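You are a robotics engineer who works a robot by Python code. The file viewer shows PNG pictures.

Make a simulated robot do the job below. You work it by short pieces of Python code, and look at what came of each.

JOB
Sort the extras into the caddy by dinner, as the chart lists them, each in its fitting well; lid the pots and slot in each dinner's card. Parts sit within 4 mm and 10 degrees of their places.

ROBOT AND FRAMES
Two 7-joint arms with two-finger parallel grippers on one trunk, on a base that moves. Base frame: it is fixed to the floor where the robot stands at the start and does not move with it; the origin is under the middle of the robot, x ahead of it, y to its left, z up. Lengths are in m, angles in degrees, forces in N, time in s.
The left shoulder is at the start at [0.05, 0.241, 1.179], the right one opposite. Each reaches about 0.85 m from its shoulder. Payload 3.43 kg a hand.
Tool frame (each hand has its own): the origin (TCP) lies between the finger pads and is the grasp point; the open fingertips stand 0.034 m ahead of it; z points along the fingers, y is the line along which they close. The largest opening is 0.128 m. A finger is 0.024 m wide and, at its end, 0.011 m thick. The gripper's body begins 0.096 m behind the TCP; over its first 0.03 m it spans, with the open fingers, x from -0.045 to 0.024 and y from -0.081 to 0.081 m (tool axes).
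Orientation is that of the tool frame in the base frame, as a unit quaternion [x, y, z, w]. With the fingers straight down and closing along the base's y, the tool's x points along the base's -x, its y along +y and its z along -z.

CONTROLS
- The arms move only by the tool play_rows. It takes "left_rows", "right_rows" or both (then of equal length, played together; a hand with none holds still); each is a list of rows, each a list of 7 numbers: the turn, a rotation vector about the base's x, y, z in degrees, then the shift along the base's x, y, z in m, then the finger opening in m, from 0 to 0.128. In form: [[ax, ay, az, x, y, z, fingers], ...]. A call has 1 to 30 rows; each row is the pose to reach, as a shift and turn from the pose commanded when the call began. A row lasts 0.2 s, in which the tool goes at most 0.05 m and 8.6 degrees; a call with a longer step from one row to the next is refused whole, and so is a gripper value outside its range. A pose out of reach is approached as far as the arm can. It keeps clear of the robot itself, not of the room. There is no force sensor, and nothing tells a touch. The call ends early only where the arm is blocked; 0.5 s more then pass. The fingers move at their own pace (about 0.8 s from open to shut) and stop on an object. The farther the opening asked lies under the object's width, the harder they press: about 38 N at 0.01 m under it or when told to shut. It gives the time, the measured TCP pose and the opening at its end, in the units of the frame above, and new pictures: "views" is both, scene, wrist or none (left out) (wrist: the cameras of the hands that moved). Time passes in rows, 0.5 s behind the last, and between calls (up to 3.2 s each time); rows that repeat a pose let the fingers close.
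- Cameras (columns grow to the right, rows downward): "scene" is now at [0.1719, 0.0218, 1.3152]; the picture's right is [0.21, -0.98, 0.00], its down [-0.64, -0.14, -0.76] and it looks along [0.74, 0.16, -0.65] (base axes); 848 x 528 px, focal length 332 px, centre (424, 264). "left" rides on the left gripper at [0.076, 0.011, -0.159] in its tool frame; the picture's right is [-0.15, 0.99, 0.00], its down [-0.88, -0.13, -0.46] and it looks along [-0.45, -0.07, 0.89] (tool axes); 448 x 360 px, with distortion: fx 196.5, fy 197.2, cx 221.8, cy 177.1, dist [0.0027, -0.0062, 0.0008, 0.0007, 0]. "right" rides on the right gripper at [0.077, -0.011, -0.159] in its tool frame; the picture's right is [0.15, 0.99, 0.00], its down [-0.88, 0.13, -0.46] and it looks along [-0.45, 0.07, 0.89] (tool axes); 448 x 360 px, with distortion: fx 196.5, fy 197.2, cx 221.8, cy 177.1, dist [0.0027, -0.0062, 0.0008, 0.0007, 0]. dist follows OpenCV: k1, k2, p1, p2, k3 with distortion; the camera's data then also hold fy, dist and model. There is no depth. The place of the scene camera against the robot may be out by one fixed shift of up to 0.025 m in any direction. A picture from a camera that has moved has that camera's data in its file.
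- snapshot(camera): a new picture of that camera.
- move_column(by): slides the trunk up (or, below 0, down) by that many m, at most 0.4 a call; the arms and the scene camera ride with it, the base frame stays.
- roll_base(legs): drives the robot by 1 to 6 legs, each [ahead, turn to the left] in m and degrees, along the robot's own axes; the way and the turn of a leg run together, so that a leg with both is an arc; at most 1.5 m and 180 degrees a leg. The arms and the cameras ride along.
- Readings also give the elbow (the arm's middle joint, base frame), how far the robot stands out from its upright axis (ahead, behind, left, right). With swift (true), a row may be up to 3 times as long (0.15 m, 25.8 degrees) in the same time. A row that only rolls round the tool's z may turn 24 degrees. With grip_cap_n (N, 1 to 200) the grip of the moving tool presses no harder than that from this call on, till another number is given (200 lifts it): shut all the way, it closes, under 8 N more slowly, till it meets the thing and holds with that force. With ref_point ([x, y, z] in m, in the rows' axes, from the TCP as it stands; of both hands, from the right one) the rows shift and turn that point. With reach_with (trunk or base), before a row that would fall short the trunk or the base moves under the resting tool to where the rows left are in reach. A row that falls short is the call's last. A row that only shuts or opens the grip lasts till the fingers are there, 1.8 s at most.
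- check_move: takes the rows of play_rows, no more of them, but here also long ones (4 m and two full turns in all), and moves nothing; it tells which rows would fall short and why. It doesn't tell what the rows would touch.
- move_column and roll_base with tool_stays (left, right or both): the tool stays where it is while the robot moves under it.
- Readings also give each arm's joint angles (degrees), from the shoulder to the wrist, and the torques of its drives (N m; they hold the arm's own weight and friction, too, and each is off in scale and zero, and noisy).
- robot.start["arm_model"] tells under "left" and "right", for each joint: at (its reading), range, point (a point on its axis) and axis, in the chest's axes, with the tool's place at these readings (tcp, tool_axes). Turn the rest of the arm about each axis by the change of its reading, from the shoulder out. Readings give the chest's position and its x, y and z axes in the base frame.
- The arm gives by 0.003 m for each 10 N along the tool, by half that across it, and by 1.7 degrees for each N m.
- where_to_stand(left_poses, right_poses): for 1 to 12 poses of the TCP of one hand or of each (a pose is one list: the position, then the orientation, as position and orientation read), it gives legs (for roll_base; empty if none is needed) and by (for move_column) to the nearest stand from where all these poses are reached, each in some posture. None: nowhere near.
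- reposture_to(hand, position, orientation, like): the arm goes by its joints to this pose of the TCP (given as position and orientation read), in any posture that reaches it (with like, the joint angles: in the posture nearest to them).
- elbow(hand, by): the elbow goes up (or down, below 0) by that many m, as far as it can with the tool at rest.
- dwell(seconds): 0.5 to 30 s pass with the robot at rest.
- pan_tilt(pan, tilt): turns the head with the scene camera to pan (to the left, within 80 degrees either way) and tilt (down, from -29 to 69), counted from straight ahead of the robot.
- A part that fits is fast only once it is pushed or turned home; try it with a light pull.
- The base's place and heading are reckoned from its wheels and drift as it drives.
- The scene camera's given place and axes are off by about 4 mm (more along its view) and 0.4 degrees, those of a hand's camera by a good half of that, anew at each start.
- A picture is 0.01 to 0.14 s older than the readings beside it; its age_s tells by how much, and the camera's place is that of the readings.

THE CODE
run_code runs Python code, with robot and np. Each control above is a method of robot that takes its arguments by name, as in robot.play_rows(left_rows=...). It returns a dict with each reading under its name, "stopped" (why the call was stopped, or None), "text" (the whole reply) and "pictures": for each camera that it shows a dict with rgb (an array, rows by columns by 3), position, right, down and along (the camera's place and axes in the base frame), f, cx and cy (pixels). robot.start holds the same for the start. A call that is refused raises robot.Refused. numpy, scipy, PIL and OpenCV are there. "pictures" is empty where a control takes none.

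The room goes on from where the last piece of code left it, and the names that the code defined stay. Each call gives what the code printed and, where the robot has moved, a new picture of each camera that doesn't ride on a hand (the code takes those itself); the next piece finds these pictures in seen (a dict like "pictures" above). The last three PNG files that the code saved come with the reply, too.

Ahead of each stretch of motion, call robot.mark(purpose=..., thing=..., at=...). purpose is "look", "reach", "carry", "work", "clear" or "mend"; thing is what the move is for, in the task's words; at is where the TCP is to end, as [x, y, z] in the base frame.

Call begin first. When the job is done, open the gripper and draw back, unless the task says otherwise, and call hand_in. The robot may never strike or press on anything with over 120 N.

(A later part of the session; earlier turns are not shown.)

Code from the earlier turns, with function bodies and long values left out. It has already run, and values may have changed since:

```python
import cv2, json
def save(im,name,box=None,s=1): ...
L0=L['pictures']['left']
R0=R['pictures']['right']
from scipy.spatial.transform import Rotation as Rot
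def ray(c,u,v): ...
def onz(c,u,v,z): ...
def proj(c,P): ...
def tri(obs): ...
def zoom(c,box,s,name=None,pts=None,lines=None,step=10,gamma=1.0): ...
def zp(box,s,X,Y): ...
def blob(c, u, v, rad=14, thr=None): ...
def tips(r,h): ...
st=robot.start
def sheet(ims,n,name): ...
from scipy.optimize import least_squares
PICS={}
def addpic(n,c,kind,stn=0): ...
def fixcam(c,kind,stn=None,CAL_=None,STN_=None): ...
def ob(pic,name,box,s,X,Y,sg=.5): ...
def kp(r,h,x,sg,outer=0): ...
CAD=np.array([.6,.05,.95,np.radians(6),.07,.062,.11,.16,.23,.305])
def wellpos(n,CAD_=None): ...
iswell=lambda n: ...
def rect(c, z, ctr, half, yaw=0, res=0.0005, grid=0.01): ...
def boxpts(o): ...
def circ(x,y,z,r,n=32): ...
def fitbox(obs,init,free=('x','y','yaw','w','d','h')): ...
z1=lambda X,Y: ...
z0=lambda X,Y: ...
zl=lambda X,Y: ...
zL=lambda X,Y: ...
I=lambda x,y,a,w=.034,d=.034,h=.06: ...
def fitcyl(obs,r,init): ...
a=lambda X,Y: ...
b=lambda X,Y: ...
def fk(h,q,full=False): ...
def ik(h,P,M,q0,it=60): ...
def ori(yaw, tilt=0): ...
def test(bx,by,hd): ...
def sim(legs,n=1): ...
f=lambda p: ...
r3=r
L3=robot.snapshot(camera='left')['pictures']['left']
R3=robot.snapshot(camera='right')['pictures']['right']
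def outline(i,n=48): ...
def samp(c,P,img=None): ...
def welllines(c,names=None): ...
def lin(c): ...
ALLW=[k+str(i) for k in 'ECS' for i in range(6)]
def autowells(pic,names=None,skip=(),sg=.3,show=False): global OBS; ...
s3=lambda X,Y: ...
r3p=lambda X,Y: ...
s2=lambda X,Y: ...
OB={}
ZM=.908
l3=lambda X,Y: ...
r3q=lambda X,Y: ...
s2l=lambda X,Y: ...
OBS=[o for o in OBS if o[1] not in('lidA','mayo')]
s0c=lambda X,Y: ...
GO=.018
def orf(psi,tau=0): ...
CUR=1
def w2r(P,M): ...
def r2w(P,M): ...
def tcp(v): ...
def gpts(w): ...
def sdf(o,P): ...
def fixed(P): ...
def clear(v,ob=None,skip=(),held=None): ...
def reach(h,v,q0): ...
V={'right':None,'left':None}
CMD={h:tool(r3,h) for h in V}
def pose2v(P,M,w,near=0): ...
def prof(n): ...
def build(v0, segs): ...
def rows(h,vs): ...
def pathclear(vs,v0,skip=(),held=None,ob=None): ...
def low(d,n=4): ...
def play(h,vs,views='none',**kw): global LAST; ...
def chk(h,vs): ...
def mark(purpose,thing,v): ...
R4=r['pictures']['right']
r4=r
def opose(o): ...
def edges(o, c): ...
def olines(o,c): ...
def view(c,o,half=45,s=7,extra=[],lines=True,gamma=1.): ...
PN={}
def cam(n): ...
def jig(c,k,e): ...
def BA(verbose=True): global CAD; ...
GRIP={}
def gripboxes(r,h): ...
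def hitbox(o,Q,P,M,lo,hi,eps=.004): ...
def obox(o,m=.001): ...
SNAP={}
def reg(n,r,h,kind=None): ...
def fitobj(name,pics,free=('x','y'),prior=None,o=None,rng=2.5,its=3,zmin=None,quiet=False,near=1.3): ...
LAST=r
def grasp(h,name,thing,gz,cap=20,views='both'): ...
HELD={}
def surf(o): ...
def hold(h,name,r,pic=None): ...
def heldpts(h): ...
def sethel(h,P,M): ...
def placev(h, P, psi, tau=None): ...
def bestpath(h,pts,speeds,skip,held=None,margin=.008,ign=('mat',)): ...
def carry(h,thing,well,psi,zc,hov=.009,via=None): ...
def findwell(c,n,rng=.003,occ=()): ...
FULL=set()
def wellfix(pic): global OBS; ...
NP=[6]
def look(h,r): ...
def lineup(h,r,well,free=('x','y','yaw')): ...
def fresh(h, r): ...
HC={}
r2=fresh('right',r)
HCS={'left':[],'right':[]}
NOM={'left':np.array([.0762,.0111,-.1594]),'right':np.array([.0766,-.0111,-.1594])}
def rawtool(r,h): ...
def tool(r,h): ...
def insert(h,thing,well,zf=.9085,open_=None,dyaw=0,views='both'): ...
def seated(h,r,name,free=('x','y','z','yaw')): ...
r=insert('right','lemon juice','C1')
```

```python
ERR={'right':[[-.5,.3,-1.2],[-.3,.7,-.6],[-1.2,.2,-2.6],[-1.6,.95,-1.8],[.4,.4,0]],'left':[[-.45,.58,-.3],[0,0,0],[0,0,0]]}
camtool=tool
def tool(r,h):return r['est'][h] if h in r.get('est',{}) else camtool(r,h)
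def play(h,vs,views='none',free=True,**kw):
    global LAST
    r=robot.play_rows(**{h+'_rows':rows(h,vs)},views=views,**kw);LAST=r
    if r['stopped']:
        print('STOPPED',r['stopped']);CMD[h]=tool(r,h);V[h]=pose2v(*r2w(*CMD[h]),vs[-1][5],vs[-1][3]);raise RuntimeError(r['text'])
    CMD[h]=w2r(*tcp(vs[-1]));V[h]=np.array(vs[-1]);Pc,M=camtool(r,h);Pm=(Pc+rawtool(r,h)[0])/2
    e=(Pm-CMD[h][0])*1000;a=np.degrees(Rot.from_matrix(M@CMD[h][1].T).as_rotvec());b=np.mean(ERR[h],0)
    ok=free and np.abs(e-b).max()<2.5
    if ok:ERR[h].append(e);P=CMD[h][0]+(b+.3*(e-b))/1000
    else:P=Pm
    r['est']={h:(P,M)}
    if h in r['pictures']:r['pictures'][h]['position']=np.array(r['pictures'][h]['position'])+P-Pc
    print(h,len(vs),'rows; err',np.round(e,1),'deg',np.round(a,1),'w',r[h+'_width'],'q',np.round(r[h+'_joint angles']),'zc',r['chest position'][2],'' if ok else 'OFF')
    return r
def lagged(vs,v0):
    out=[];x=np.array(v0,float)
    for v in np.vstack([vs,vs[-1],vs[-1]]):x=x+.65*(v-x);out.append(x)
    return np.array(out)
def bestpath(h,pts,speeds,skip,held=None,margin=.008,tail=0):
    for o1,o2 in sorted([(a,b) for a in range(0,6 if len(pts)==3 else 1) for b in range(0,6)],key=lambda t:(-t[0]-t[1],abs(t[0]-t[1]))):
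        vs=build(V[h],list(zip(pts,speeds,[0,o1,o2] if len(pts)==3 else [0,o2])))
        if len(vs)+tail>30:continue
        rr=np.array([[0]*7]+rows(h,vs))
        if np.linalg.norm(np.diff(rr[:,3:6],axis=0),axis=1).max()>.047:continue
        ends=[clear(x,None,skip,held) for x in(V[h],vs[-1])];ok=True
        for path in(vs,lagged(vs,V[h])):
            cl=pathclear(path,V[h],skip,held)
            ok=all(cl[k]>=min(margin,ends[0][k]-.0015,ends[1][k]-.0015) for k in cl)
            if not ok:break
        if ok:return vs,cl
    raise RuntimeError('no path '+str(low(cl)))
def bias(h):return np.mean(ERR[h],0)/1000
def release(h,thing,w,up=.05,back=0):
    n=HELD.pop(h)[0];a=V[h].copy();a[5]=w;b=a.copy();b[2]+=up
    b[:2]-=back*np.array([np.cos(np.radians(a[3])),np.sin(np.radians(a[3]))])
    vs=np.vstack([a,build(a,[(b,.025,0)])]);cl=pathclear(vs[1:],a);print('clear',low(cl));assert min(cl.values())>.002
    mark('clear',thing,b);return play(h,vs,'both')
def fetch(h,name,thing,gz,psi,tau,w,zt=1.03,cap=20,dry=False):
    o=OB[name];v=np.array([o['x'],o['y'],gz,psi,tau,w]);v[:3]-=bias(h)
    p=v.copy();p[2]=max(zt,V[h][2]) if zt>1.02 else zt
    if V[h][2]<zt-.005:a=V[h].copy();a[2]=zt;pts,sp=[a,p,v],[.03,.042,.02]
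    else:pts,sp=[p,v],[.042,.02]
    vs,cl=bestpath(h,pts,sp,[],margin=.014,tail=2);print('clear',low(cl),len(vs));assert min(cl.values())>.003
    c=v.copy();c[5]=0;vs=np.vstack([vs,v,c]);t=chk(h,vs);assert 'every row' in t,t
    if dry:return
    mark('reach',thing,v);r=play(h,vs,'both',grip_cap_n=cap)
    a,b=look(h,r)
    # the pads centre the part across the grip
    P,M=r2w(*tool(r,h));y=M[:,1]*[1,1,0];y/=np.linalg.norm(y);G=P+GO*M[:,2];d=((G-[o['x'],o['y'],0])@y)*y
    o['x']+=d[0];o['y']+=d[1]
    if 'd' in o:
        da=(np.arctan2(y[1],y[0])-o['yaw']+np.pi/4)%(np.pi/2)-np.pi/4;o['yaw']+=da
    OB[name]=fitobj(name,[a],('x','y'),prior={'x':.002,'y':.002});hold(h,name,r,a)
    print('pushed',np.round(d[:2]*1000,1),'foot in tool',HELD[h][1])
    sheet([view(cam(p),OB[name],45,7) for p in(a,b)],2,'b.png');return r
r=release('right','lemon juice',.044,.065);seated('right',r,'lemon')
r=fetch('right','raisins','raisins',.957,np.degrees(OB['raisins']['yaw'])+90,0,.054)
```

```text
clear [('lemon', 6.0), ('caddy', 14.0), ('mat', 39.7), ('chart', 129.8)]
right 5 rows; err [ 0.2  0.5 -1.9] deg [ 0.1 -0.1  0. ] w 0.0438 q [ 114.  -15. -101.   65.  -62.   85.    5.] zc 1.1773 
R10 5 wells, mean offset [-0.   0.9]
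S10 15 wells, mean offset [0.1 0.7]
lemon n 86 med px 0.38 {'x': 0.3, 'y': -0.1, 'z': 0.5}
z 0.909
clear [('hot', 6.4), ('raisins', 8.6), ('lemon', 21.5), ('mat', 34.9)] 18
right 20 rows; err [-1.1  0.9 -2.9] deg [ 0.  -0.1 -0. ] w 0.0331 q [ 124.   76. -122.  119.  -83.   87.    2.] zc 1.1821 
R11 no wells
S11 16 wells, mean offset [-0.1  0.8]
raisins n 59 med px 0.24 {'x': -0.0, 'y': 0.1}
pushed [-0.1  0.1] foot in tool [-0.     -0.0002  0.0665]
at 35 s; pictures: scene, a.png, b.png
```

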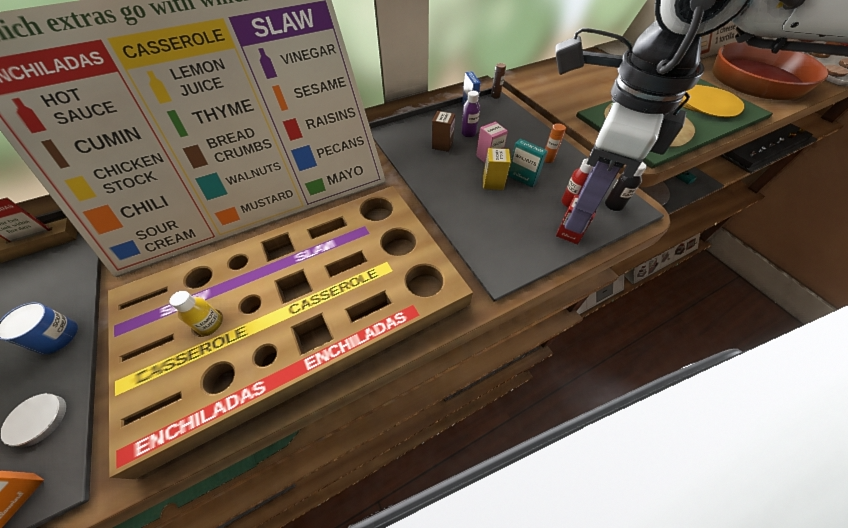

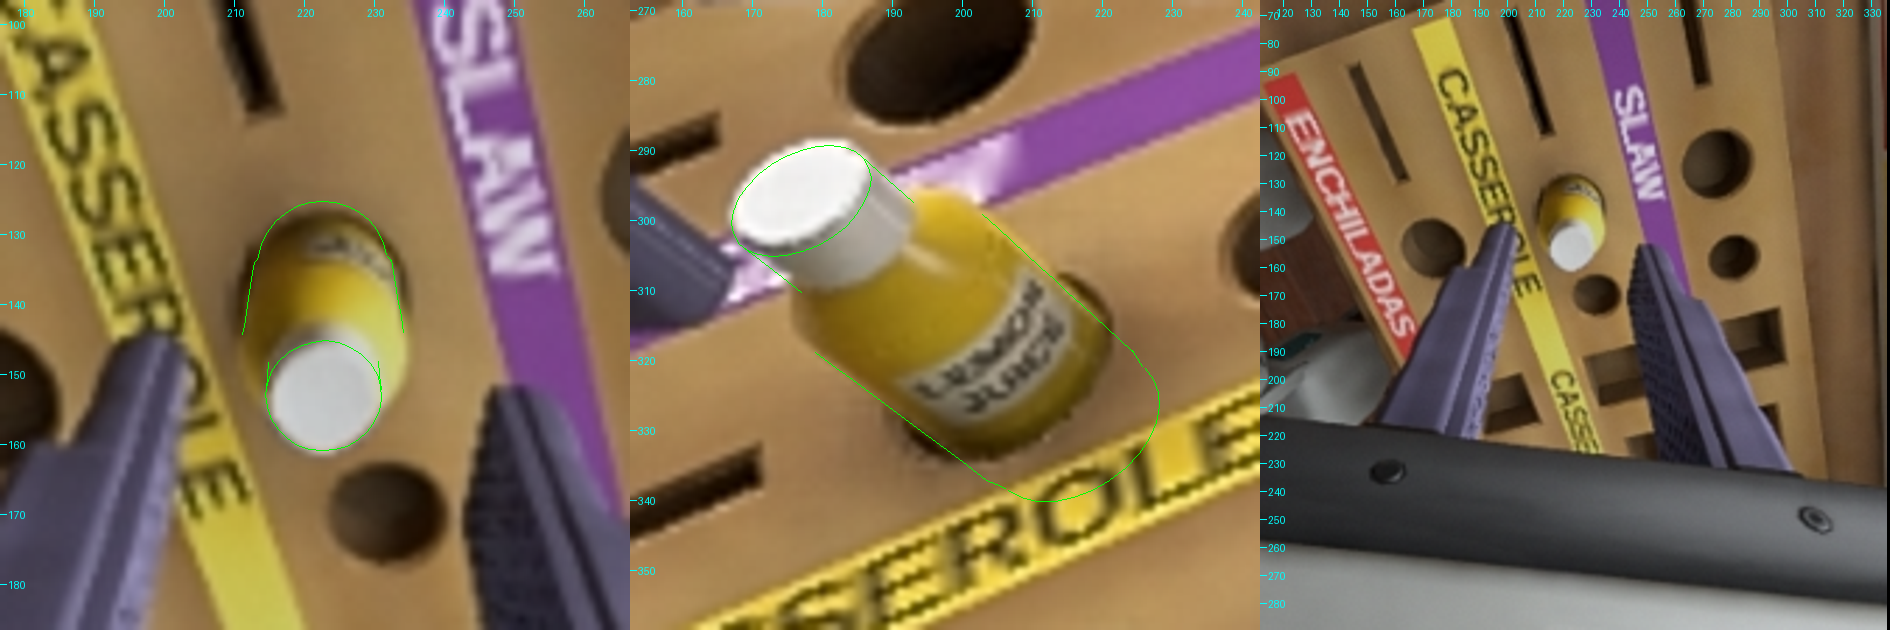

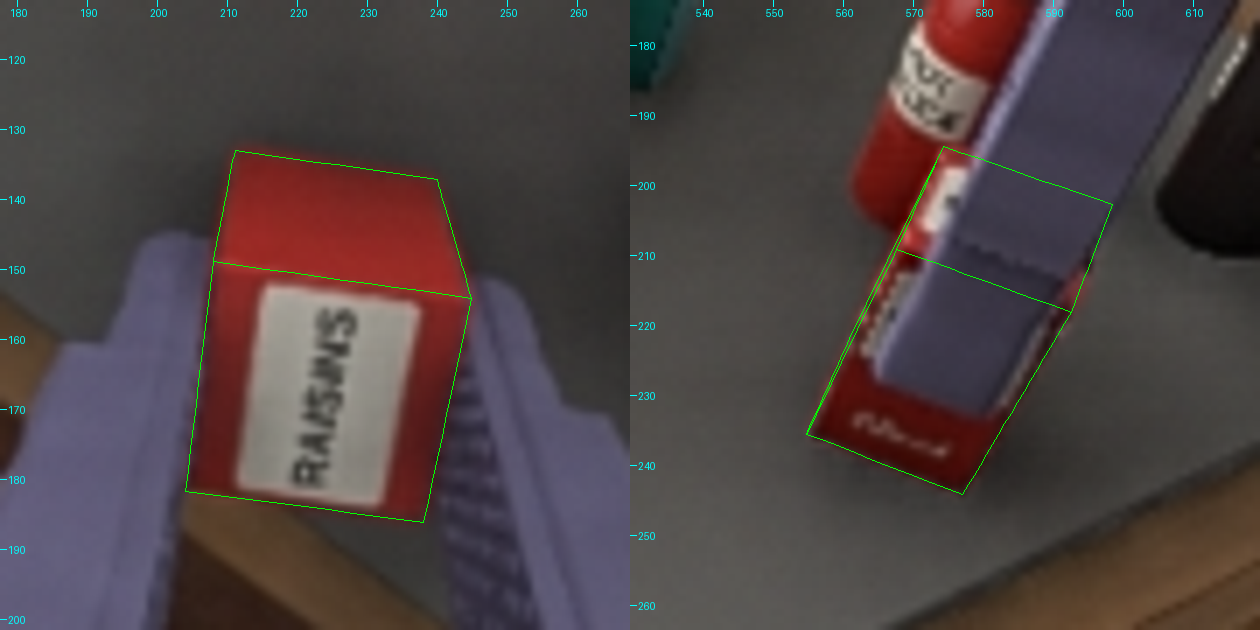

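```python
def carry(h,thing,well,psi,zc,hov=.009,P=None,tau=None):
    n=HELD[h][0];w=wellpos(well) if P is None else np.array(P);vh=placev(h,np.array([w[0],w[1],w[2]+hov])-bias(h),psi,tau)
    a=V[h].copy();a[2]+=zc-OB[n]['z'];b=vh.copy();b[2]=a[2]
    vs,cl=bestpath(h,[a,b,vh],[.03,.042,.022],[n],heldpts(h),margin=.012);print('clear',low(cl),len(vs));t=chk(h,vs);assert 'every row' in t,t
    assert min(x for k,x in cl.items() if k!='mat')>.003
    mark('carry',thing,placev(h,[w[0],w[1],ZM if P is None else w[2]],psi,tau));r=play(h,vs,'both');sethel(h,*r2w(*tool(r,h)));return r
cy=np.degrees(CAD[3])
r=carry('right','raisins','S3',cy+90,.968);lineup('right',r,'S3')
```

```text
clear [('mat', 3.5), ('caddy', 10.5), ('hot', 34.2), ('soy', 69.7)] 13
right 13 rows; err [-1.6  1.2 -2.6] deg [ 0.3 -0.3  0.1] w 0.0331 q [ 108.   -2. -105.   67.  -67.   83.  -32.] zc 1.1777 
R12 7 wells, mean offset [1.7 0.6]
S12 15 wells, mean offset [-0.   0.6]
raisins n 62 med px 0.44 {'x': -0.9, 'y': -0.2, 'yaw': -0.5}
raisins n 78 med px 0.26 {'x': -1.7, 'y': -0.0, 'yaw': -0.1}
raisins n 142 med px 0.39 {'x': -1.2, 'y': -0.1, 'yaw': -0.4}
foot - well mm [-1.2  0.5  8.7] yaw -0.3 tilt [ 0.2 -0.2]
at 38 s; pictures: scene, a.png
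```

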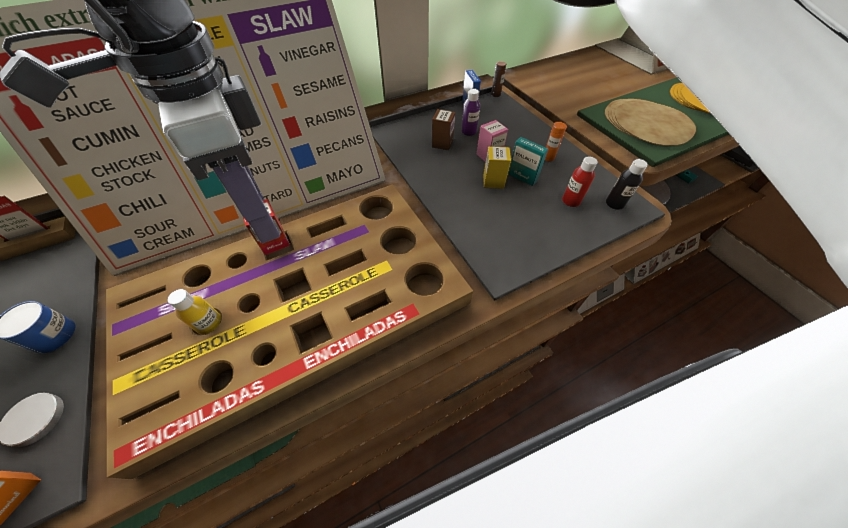

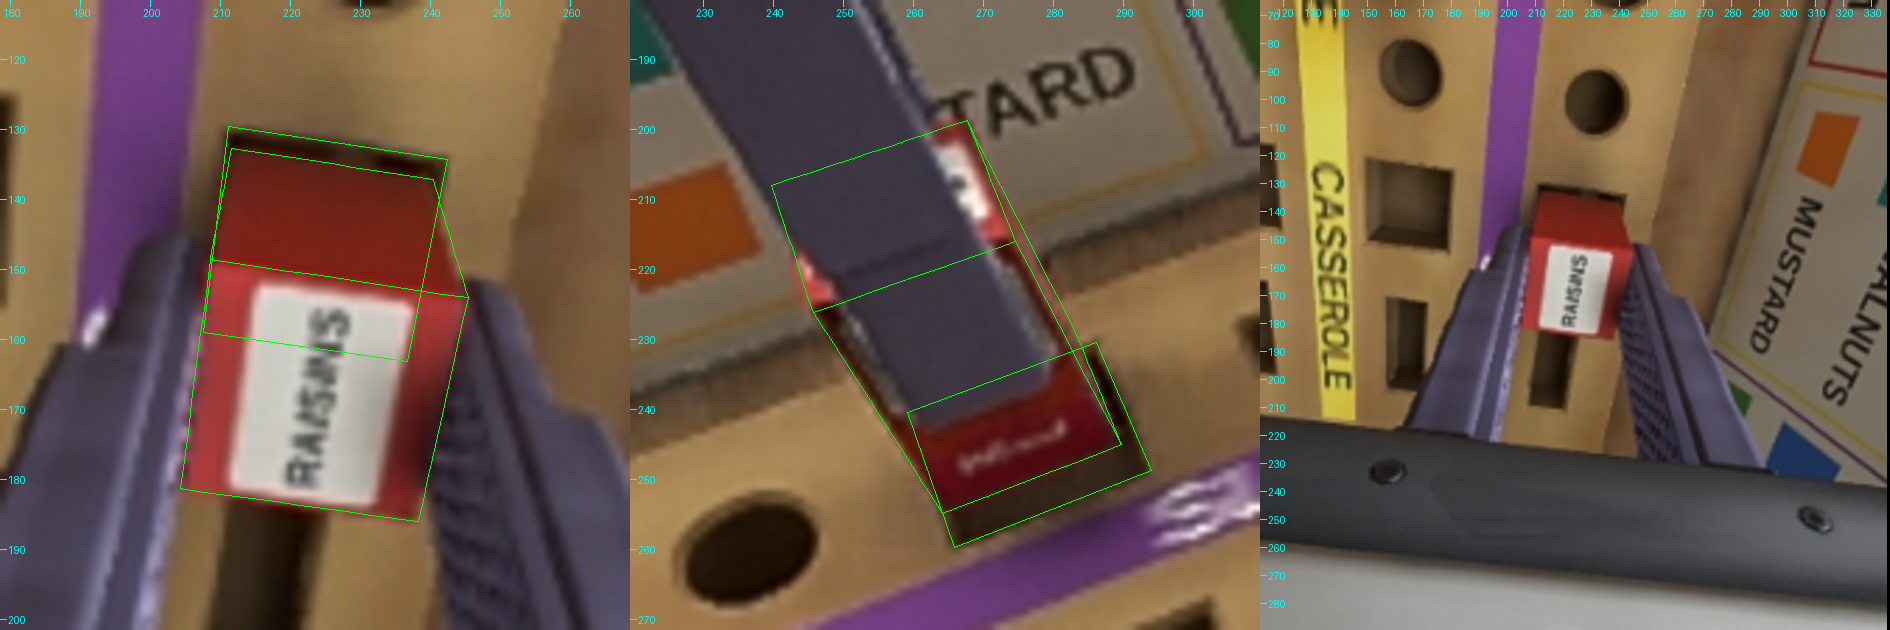

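```python
def seated(h,r,name,free=('x','y','z','yaw'),out='c.png'):
    a,b=look(h,r);o=fitobj(name,[a,b],free,zmin=CAD[2]+.002,prior={'x':.002,'y':.002,'z':.004})
    print('z',round(o['z'],4))
    sheet([view(cam(p),OB[name],45,6) for p in(a,b)]+[zoom(cam(a),(112,65,336,290),2.4)],3,out);return o
def sameinhand(h,r0,r1,name):
    # has the part kept its place between the fingers?
    c=fixcam(r1['pictures'][h],h,CUR);o=OB[name];u,v=proj(c,[o['x'],o['y'],o['z']+o['h']])[0].astype(int)
    g=lambda r:cv2.GaussianBlur(r['pictures'][h]['rgb'].astype(np.float32),(0,0),.7)
    A,B_=g(r0),g(r1);t=A[v-14:v+15,u-10:u+11];m=cv2.matchTemplate(B_[v-26:v+27,u-22:u+23],t,cv2.TM_CCOEFF_NORMED)
    _,mx,_,loc=cv2.minMaxLoc(m);print('in-hand shift px',loc[0]-12,loc[1]-12,round(mx,2));return max(abs(loc[0]-12),abs(loc[1]-12))<=1 and mx>.6
def put(h,r0,thing,well,w,up=.06,dyaw=0,back=0,zf=.9085):
    n=HELD[h][0];r=insert(h,thing,well,dyaw=dyaw,zf=zf)
    if not sameinhand(h,r0,r,n):
        seated(h,r,n);raise RuntimeError('part moved in the grip')
    r=release(h,thing,w,up,back);seated(h,r,n);return r
put('right',r,'raisins','S3',.048,.06,dyaw=.3)
r=fetch('right','hot','hot sauce',.959,45,0,.05)
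r=carry('right','hot sauce','E1',75,.975);lineup('right',r,'E1')
```

```text
right 6 rows; err [-1.3 -0.1 -0.2] deg [ 0.3 -0.3 -0.3] w 0.0331 q [ 105.   -2. -107.   67.  -69.   80.  -32.] zc 1.1778 
in-hand shift px 0 0 1.0
clear [('raisins', 5.1), ('caddy', 11.9), ('mat', 37.6), ('chart', 64.2)]
right 5 rows; err [-1.   0.9 -0.8] deg [ 0.  -0.1  0.2] w 0.0485 q [ 110.   -2. -103.   64.  -66.   87.  -34.] zc 1.1777 
R13 9 wells, mean offset [0.7 0.4]
S13 15 wells, mean offset [0.1 0.6]
raisins n 102 med px 0.29 {'x': 0.7, 'y': -0.7, 'z': -2.1, 'yaw': 0.2}
z 0.9064
clear [('hot', 8.6), ('mat', 37.0), ('soy', 41.1), ('raisins', 41.2)] 17
right 19 rows; err [-0.9  0.3 -1.2] deg [0.  0.1 0.3] w 0.0291 q [ 119.   71. -120.  103.  -81.   87.  -18.] zc 1.1794 
R14 no wells
S14 15 wells, mean offset [0.  0.7]
hot n 56 med px 0.2 {'x': 0.3, 'y': 0.9}
pushed [ 0. -0.] foot in tool [ 0.001  -0.0004  0.0691]
clear [('mat', 3.3), ('caddy', 10.4), ('soy', 41.0), ('lemon', 42.9)] 16
right 16 rows; err [-1.7 -0.6 -4.1] deg [0.2 0.  0.1] w 0.0288 q [ 115.  -11. -101.   86.  -64.   77.   15.] zc 1.1797 OFF
R15 5 wells, mean offset [-0.2  0.5]
S15 12 wells, mean offset [-0.1  0.7]
hot n 55 med px 0.21 {'x': -0.1, 'y': -0.4}
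hot n 43 med px 0.31 {'x': -1.4, 'y': -1.9}
hot n 98 med px 0.39 {'x': -0.3, 'y': -0.6}
foot - well mm [-1.2 -1.6  6.3] yaw 24.5 tilt [ 0.2 -0. ]
at 50 s; pictures: scene, c.png, b.png, a.png
```

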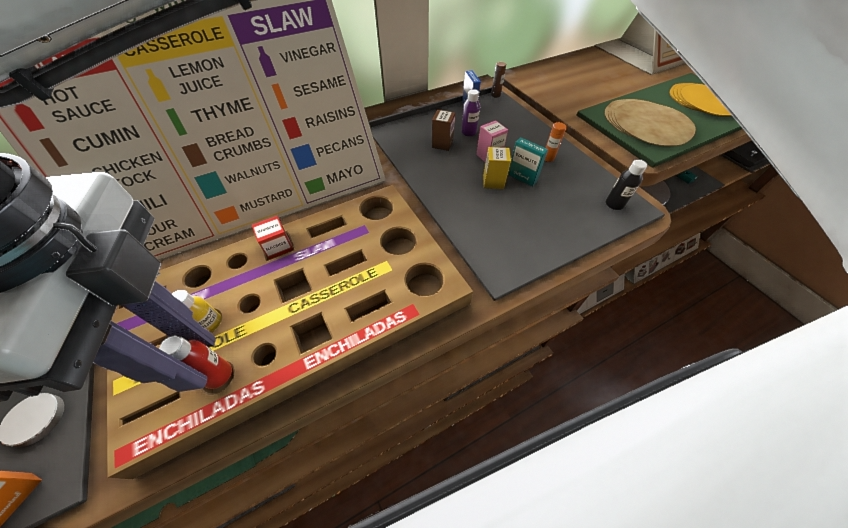

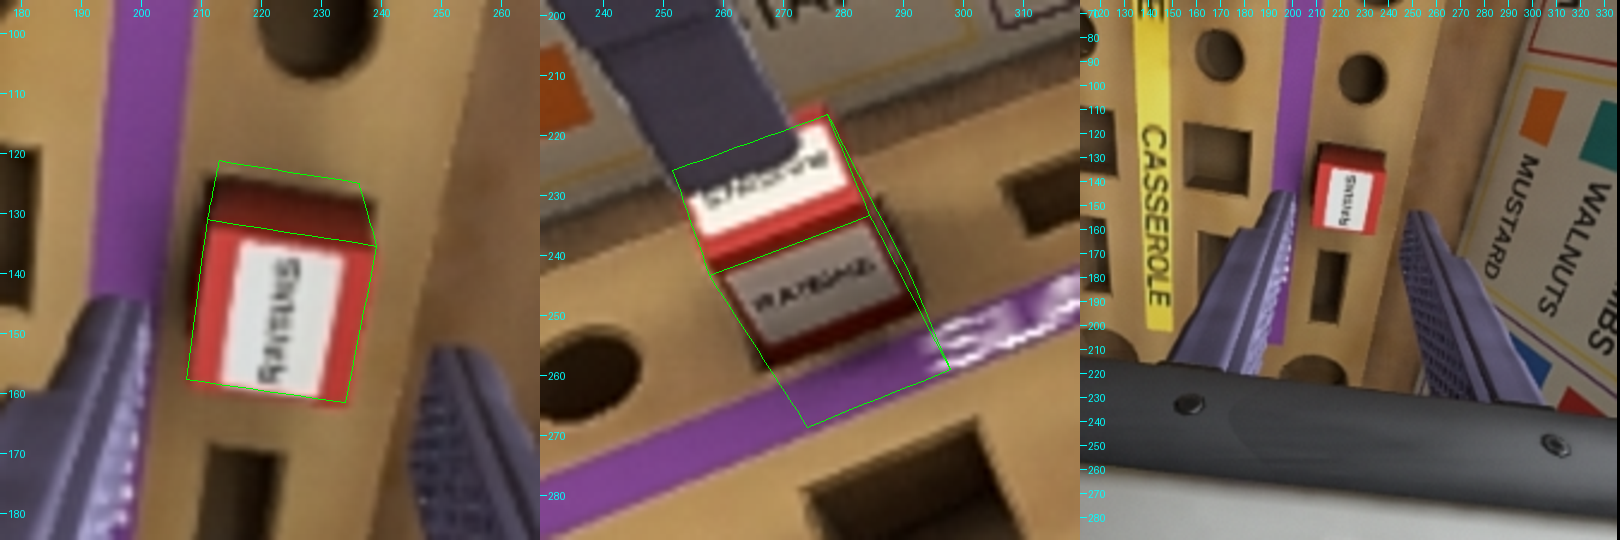

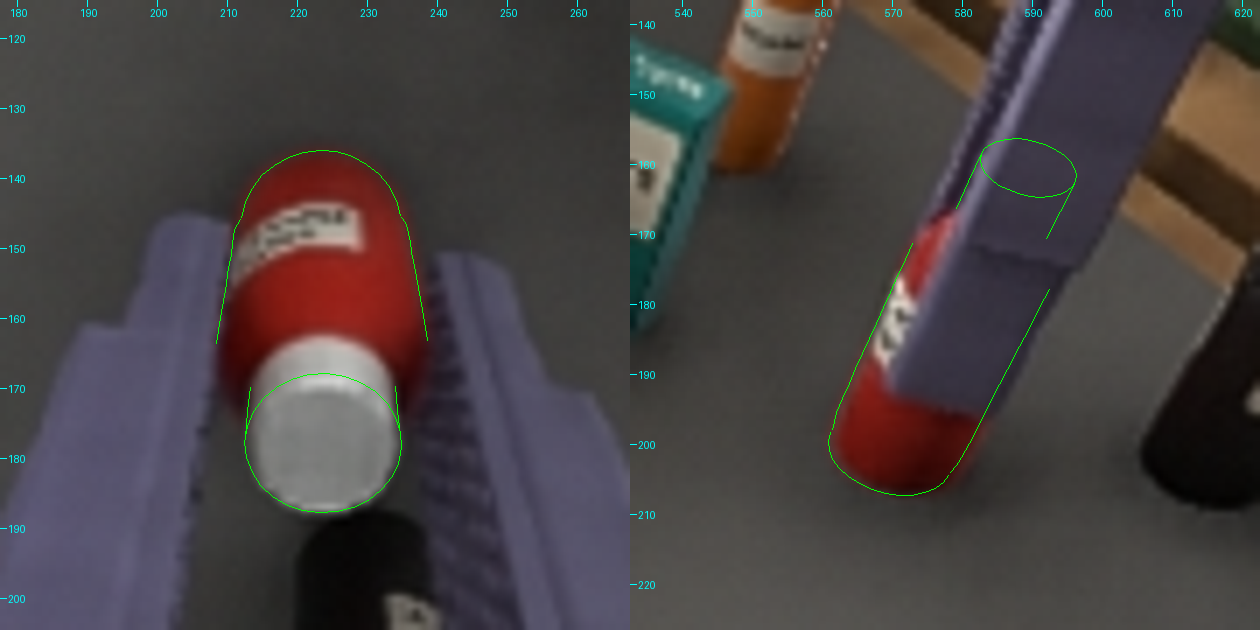

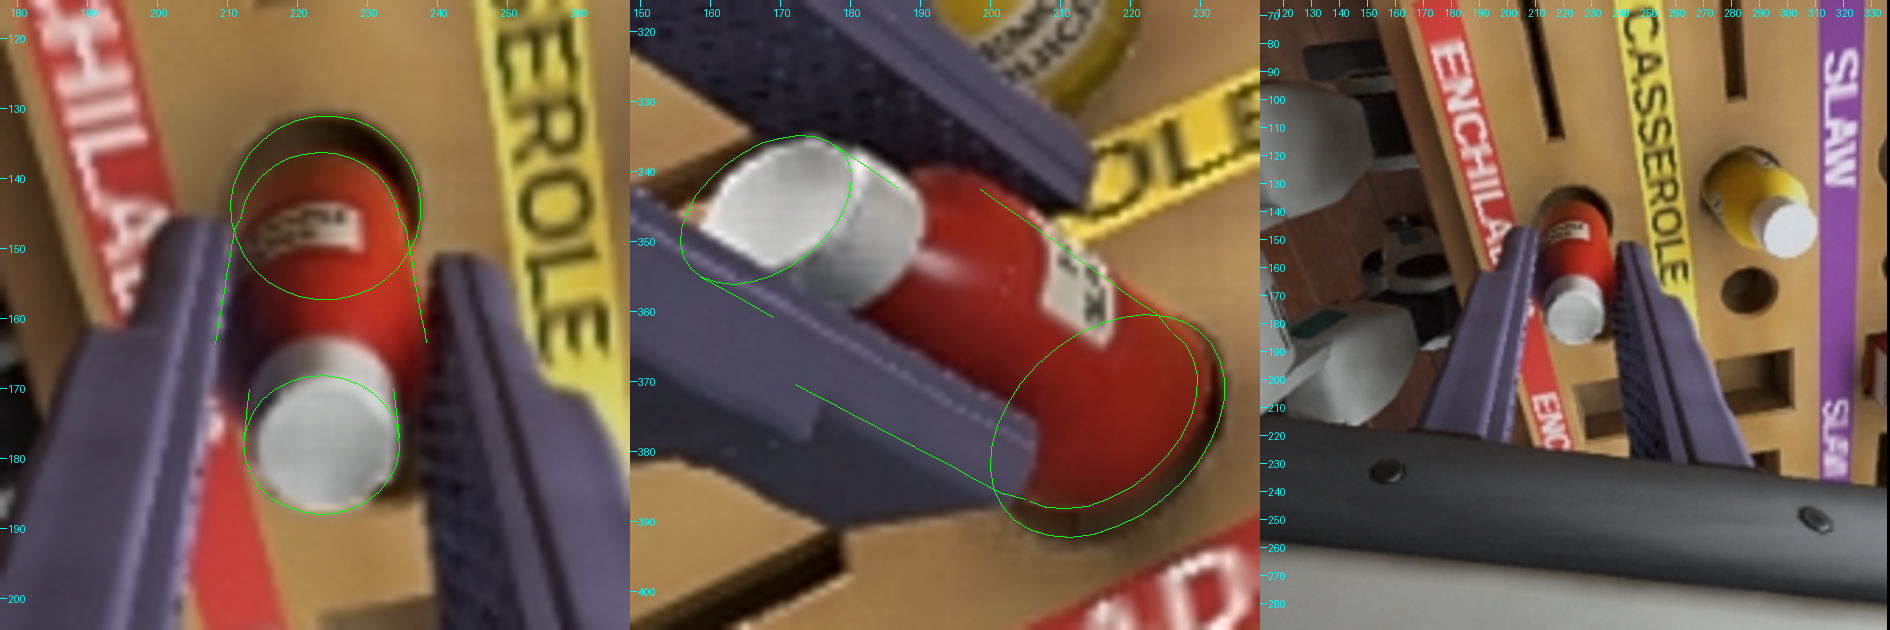

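```python
def snap(h,r):
    c=robot.snapshot(camera=h)['pictures'][h];s=robot.snapshot(camera='scene')['pictures']['scene']
    d=dict(r);d['pictures']={h:c,'scene':s};d.pop('est',None);P,M=camtool(d,h);d['est']={h:(P,M)}
    print('cam-derived err',np.round((P-CMD[h][0])*1000,1));return d
def lineup(h,r,well,free=('x','y','z','yaw')):
    n=HELD[h][0];a,b=look(h,r);w=wellpos(well);pr={'x':.002,'y':.002,'z':.002,'yaw':.02}
    for p in(a,b):
        try:o=fitobj(n,[p],('x','y'),prior=pr)
        except Exception as e:print(p,e)
    OB[n]=fitobj(n,[a,b],free,prior=pr,its=4);o=OB[n]
    print('foot - well mm',np.round((np.array([o['x'],o['y'],o['z']])-w)*1000,1),'yaw',round((np.degrees(o['yaw']-CAD[3])+45)%90-45,1),'tilt',np.round(np.degrees([o['rx'],o['ry']]),1))
    sheet([view(cam(p),o,45,7,extra=welllines(cam(p),[well]),lines=True) for p in(a,b)]+[zoom(cam(a),(112,65,336,290),2.8)],3,'a.png')
r2=snap('right',r);print(r2['pictures']['scene']['position'],r['pictures']['scene']['position']);lineup('right',r2,'E1')
```

```text
cam-derived err [-2.1 -0.7 -4.3]
[ 0.4195 -0.1665  1.2941] [ 0.4195 -0.1665  1.2941]
R16 5 wells, mean offset [-0.6  0.5]
S16 12 wells, mean offset [-0.1  0.7]
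hot n 56 med px 0.2 {'x': 0.1, 'y': 0.1}
hot n 43 med px 0.36 {'x': -1.2, 'y': -1.2}
hot n 100 med px 0.29 {'x': 0.1, 'y': -0.6, 'z': -1.7}
foot - well mm [-1.2 -2.2  4.6] yaw 24.5 tilt [ 0.2 -0. ]
at 50 s; pictures: a.png
```

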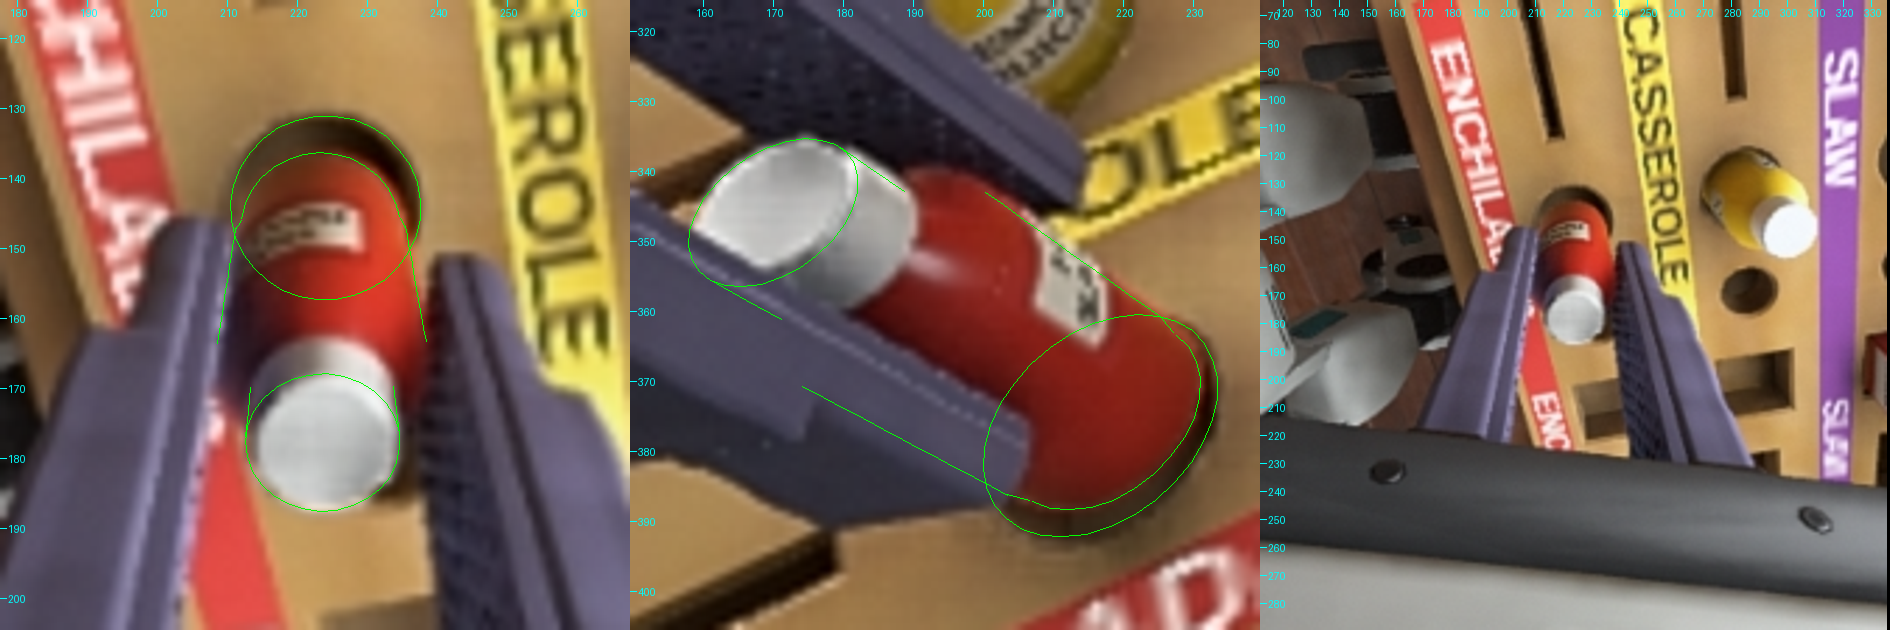

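```python
GZ={'right':.9604}
def insert(h,thing,well,zf=.9085,dyaw=0,views='both',gain=.85):
    n=HELD[h][0];o=OB[n];w=wellpos(well);d=np.array([w[0]-o['x'],w[1]-o['y']])*gain;assert np.hypot(*d)<.005
    a=V[h].copy();a[:2]+=d;a[3]+=dyaw;a[2]-=.001;b=a.copy();b[2]=GZ[h]+zf-ZM
    vs=np.vstack([a,build(a,[(b,.010,0)])])
    mark('carry',thing,b);r=play(h,vs,views)
    o.update(x=w[0],y=w[1],z=zf,rx=0,ry=0,yaw=o['yaw']+np.radians(dyaw));FULL.add(well);return r
_fetch=fetch
def fetch(h,*a,**k):
    r=_fetch(h,*a,**k);GZ[h]=V[h][2];return r
put('right',r,'hot sauce','E1',.043,.065)
r=fetch('right','stock','chicken stock',.957,np.degrees(OB['stock']['yaw'])+90,0,.050)
r=carry('right','chicken stock','E3',cy,.975,hov=.010);lineup('right',r,'E3')
```

```text
right 7 rows; err [-1.2  1.   2.1] deg [0.1 0.1 0.1] w 0.0288 q [ 112.  -13. -103.   86.  -66.   75.   15.] zc 1.1801 OFF
in-hand shift px -1 0 0.86
clear [('hot', 4.8), ('caddy', 14.2), ('lemon', 17.5), ('mat', 39.8)]
right 5 rows; err [ 0.7  1.4 -1.1] deg [0.1 0.2 0.1] w 0.0427 q [118. -11. -98.  83. -60.  81.  13.] zc 1.1791 
R17 5 wells, mean offset [-0.7  0.7]
S17 12 wells, mean offset [0.  0.7]
hot n 86 med px 0.35 {'x': 0.4, 'y': 0.3, 'z': 0.6}
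z 0.9091
clear [('stock', 6.8), ('pink', 11.3), ('walnuts', 13.6), ('hot', 21.5)] 17
right 19 rows; err [-1.4  2.  -0.4] deg [ 0.2 -0.1 -0.1] w 0.0332 q [ 110.   48. -114.   86.  -76.   82.  -30.] zc 1.1771 
R18 no wells
S18 14 wells, mean offset [-0.1  0.7]
stock n 60 med px 0.4 {'x': -0.2, 'y': -0.5}
pushed [-0.4  0.2] foot in tool [-0.001   0.0001  0.0673]
clear [('mat', 3.0), ('walnuts', 9.2), ('caddy', 11.3), ('pink', 31.7)] 12
right 12 rows; err [-0.  -0.  -1.6] deg [ 0.1 -0.2 -0.1] w 0.0 q [ 122.    6. -108.  104.  -60.   70.   80.] zc 1.1772 
R19 8 wells, mean offset [0.2 1.1]
S19 7 wells, mean offset [-0.1  0.7]
stock n 48 med px 0.27 {'x': 3.3, 'y': 0.6}
stock n 76 med px 0.49 {'x': 1.4, 'y': -1.3}
stock n 126 med px 0.37 {'x': 2.6, 'y': -0.7, 'z': -2.8, 'yaw': 4.3}
foot - well mm [ 3.1 -0.8  7.1] yaw 4.2 tilt [0.  0.1]
at 61 s; pictures: scene, c.png, b.png, a.png
```

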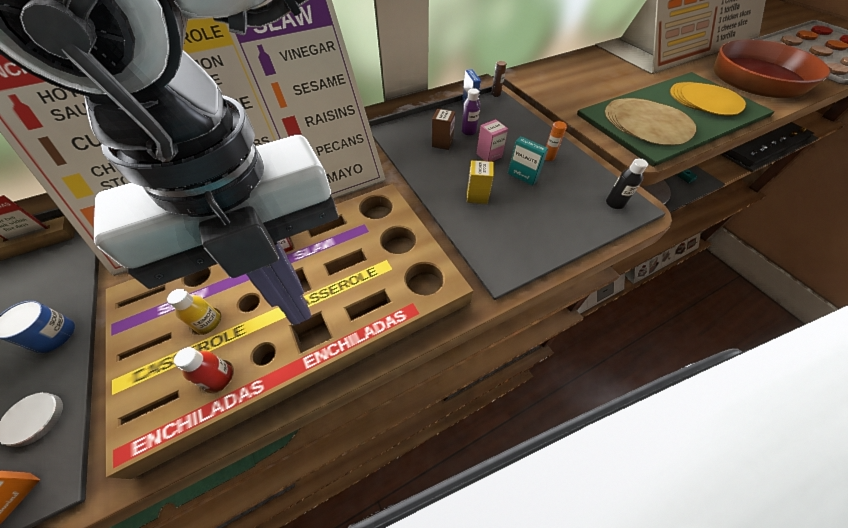

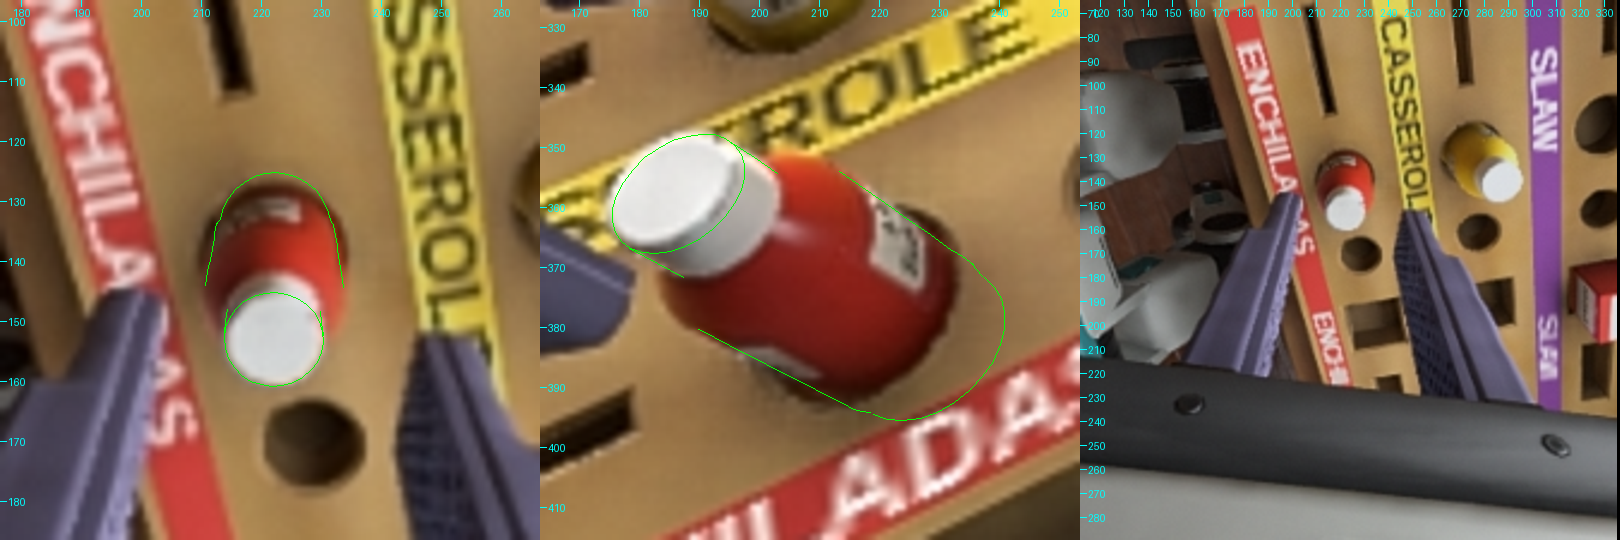

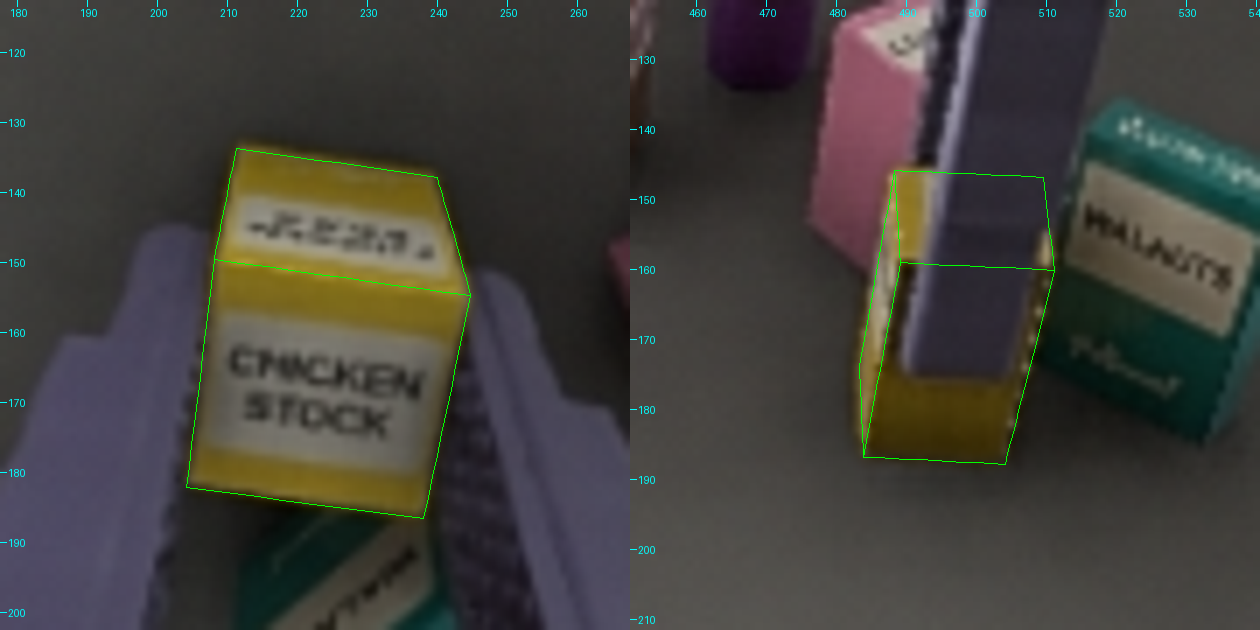

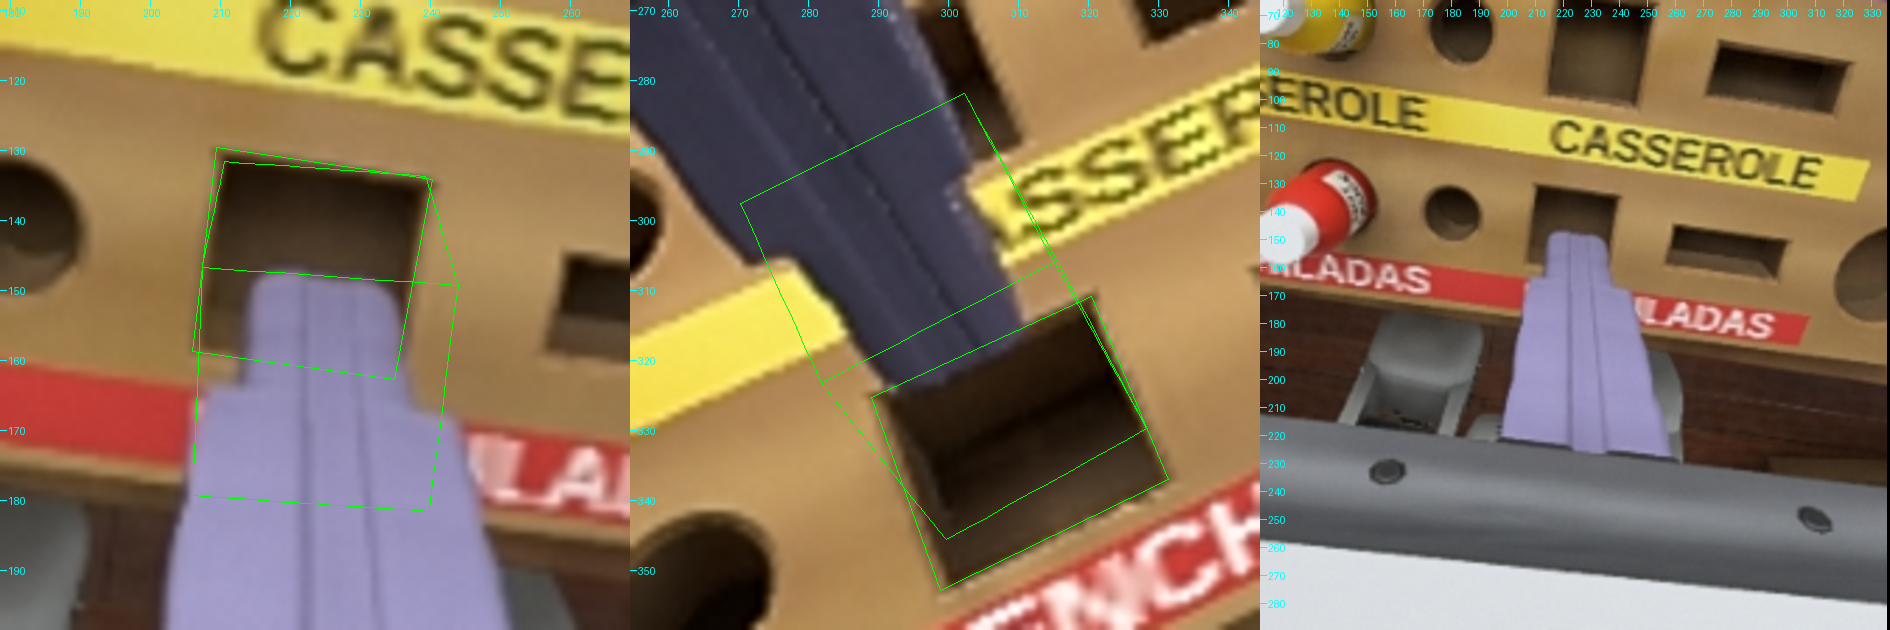

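```python
HELD.pop('right');c=cam('S19')
zoom(c,(420,90,580,230),9,'a.png',lines=sum([olines(OB[k],c) for k in('pink','walnuts','sesame','crumbs','vinegar')],[]))
save(cam('R19'),'b.png',s=2.5);print(r['text'])
```

```text
clock: 61.4
left_position: [0.8014, 0.3289, 1.1473]
left_orientation: [0.991, -0.088, 0.105, 0.01]
left_width: 0.1281
left_joint angles: [117.1, 62.0, -92.2, 70.2, -85.1, 102.7, 0.9]
left_joint torques: [10.3, -5.22, 5.67, 0.09, -0.06, -0.37, 0.0]
left_elbow: [0.4828, 0.3688, 1.2528]
right_position: [0.6149, -0.107, 1.0112]
right_orientation: [0.999, 0.044, 0.001, -0.001]
right_width: 0.0
right_joint angles: [122.4, 5.5, -108.4, 103.5, -60.3, 70.2, 80.3]
right_joint torques: [10.55, 2.76, 5.58, -3.05, 0.03, -0.07, -0.03]
right_elbow: [0.5741, -0.3903, 1.3357]
right joints allow a turn about the tool's z of: [120.0, -260.0]
trunk travel left (down, up): [-0.35, 0.051]
robot x, y, heading: [0.2663, -0.1244, -2.0]
stands out: [0.576, 0.28, 0.564, 0.312]
chest position: [0.2694, -0.1285, 1.1772]
chest axes: [[0.9993, -0.0364, 0.0001], [0.0364, 0.9993, 0.0001], [-0.0001, -0.0001, 1.0]]
head pan, tilt: [-21.9, 54.0]
at 61 s; pictures: a.png, b.png
```

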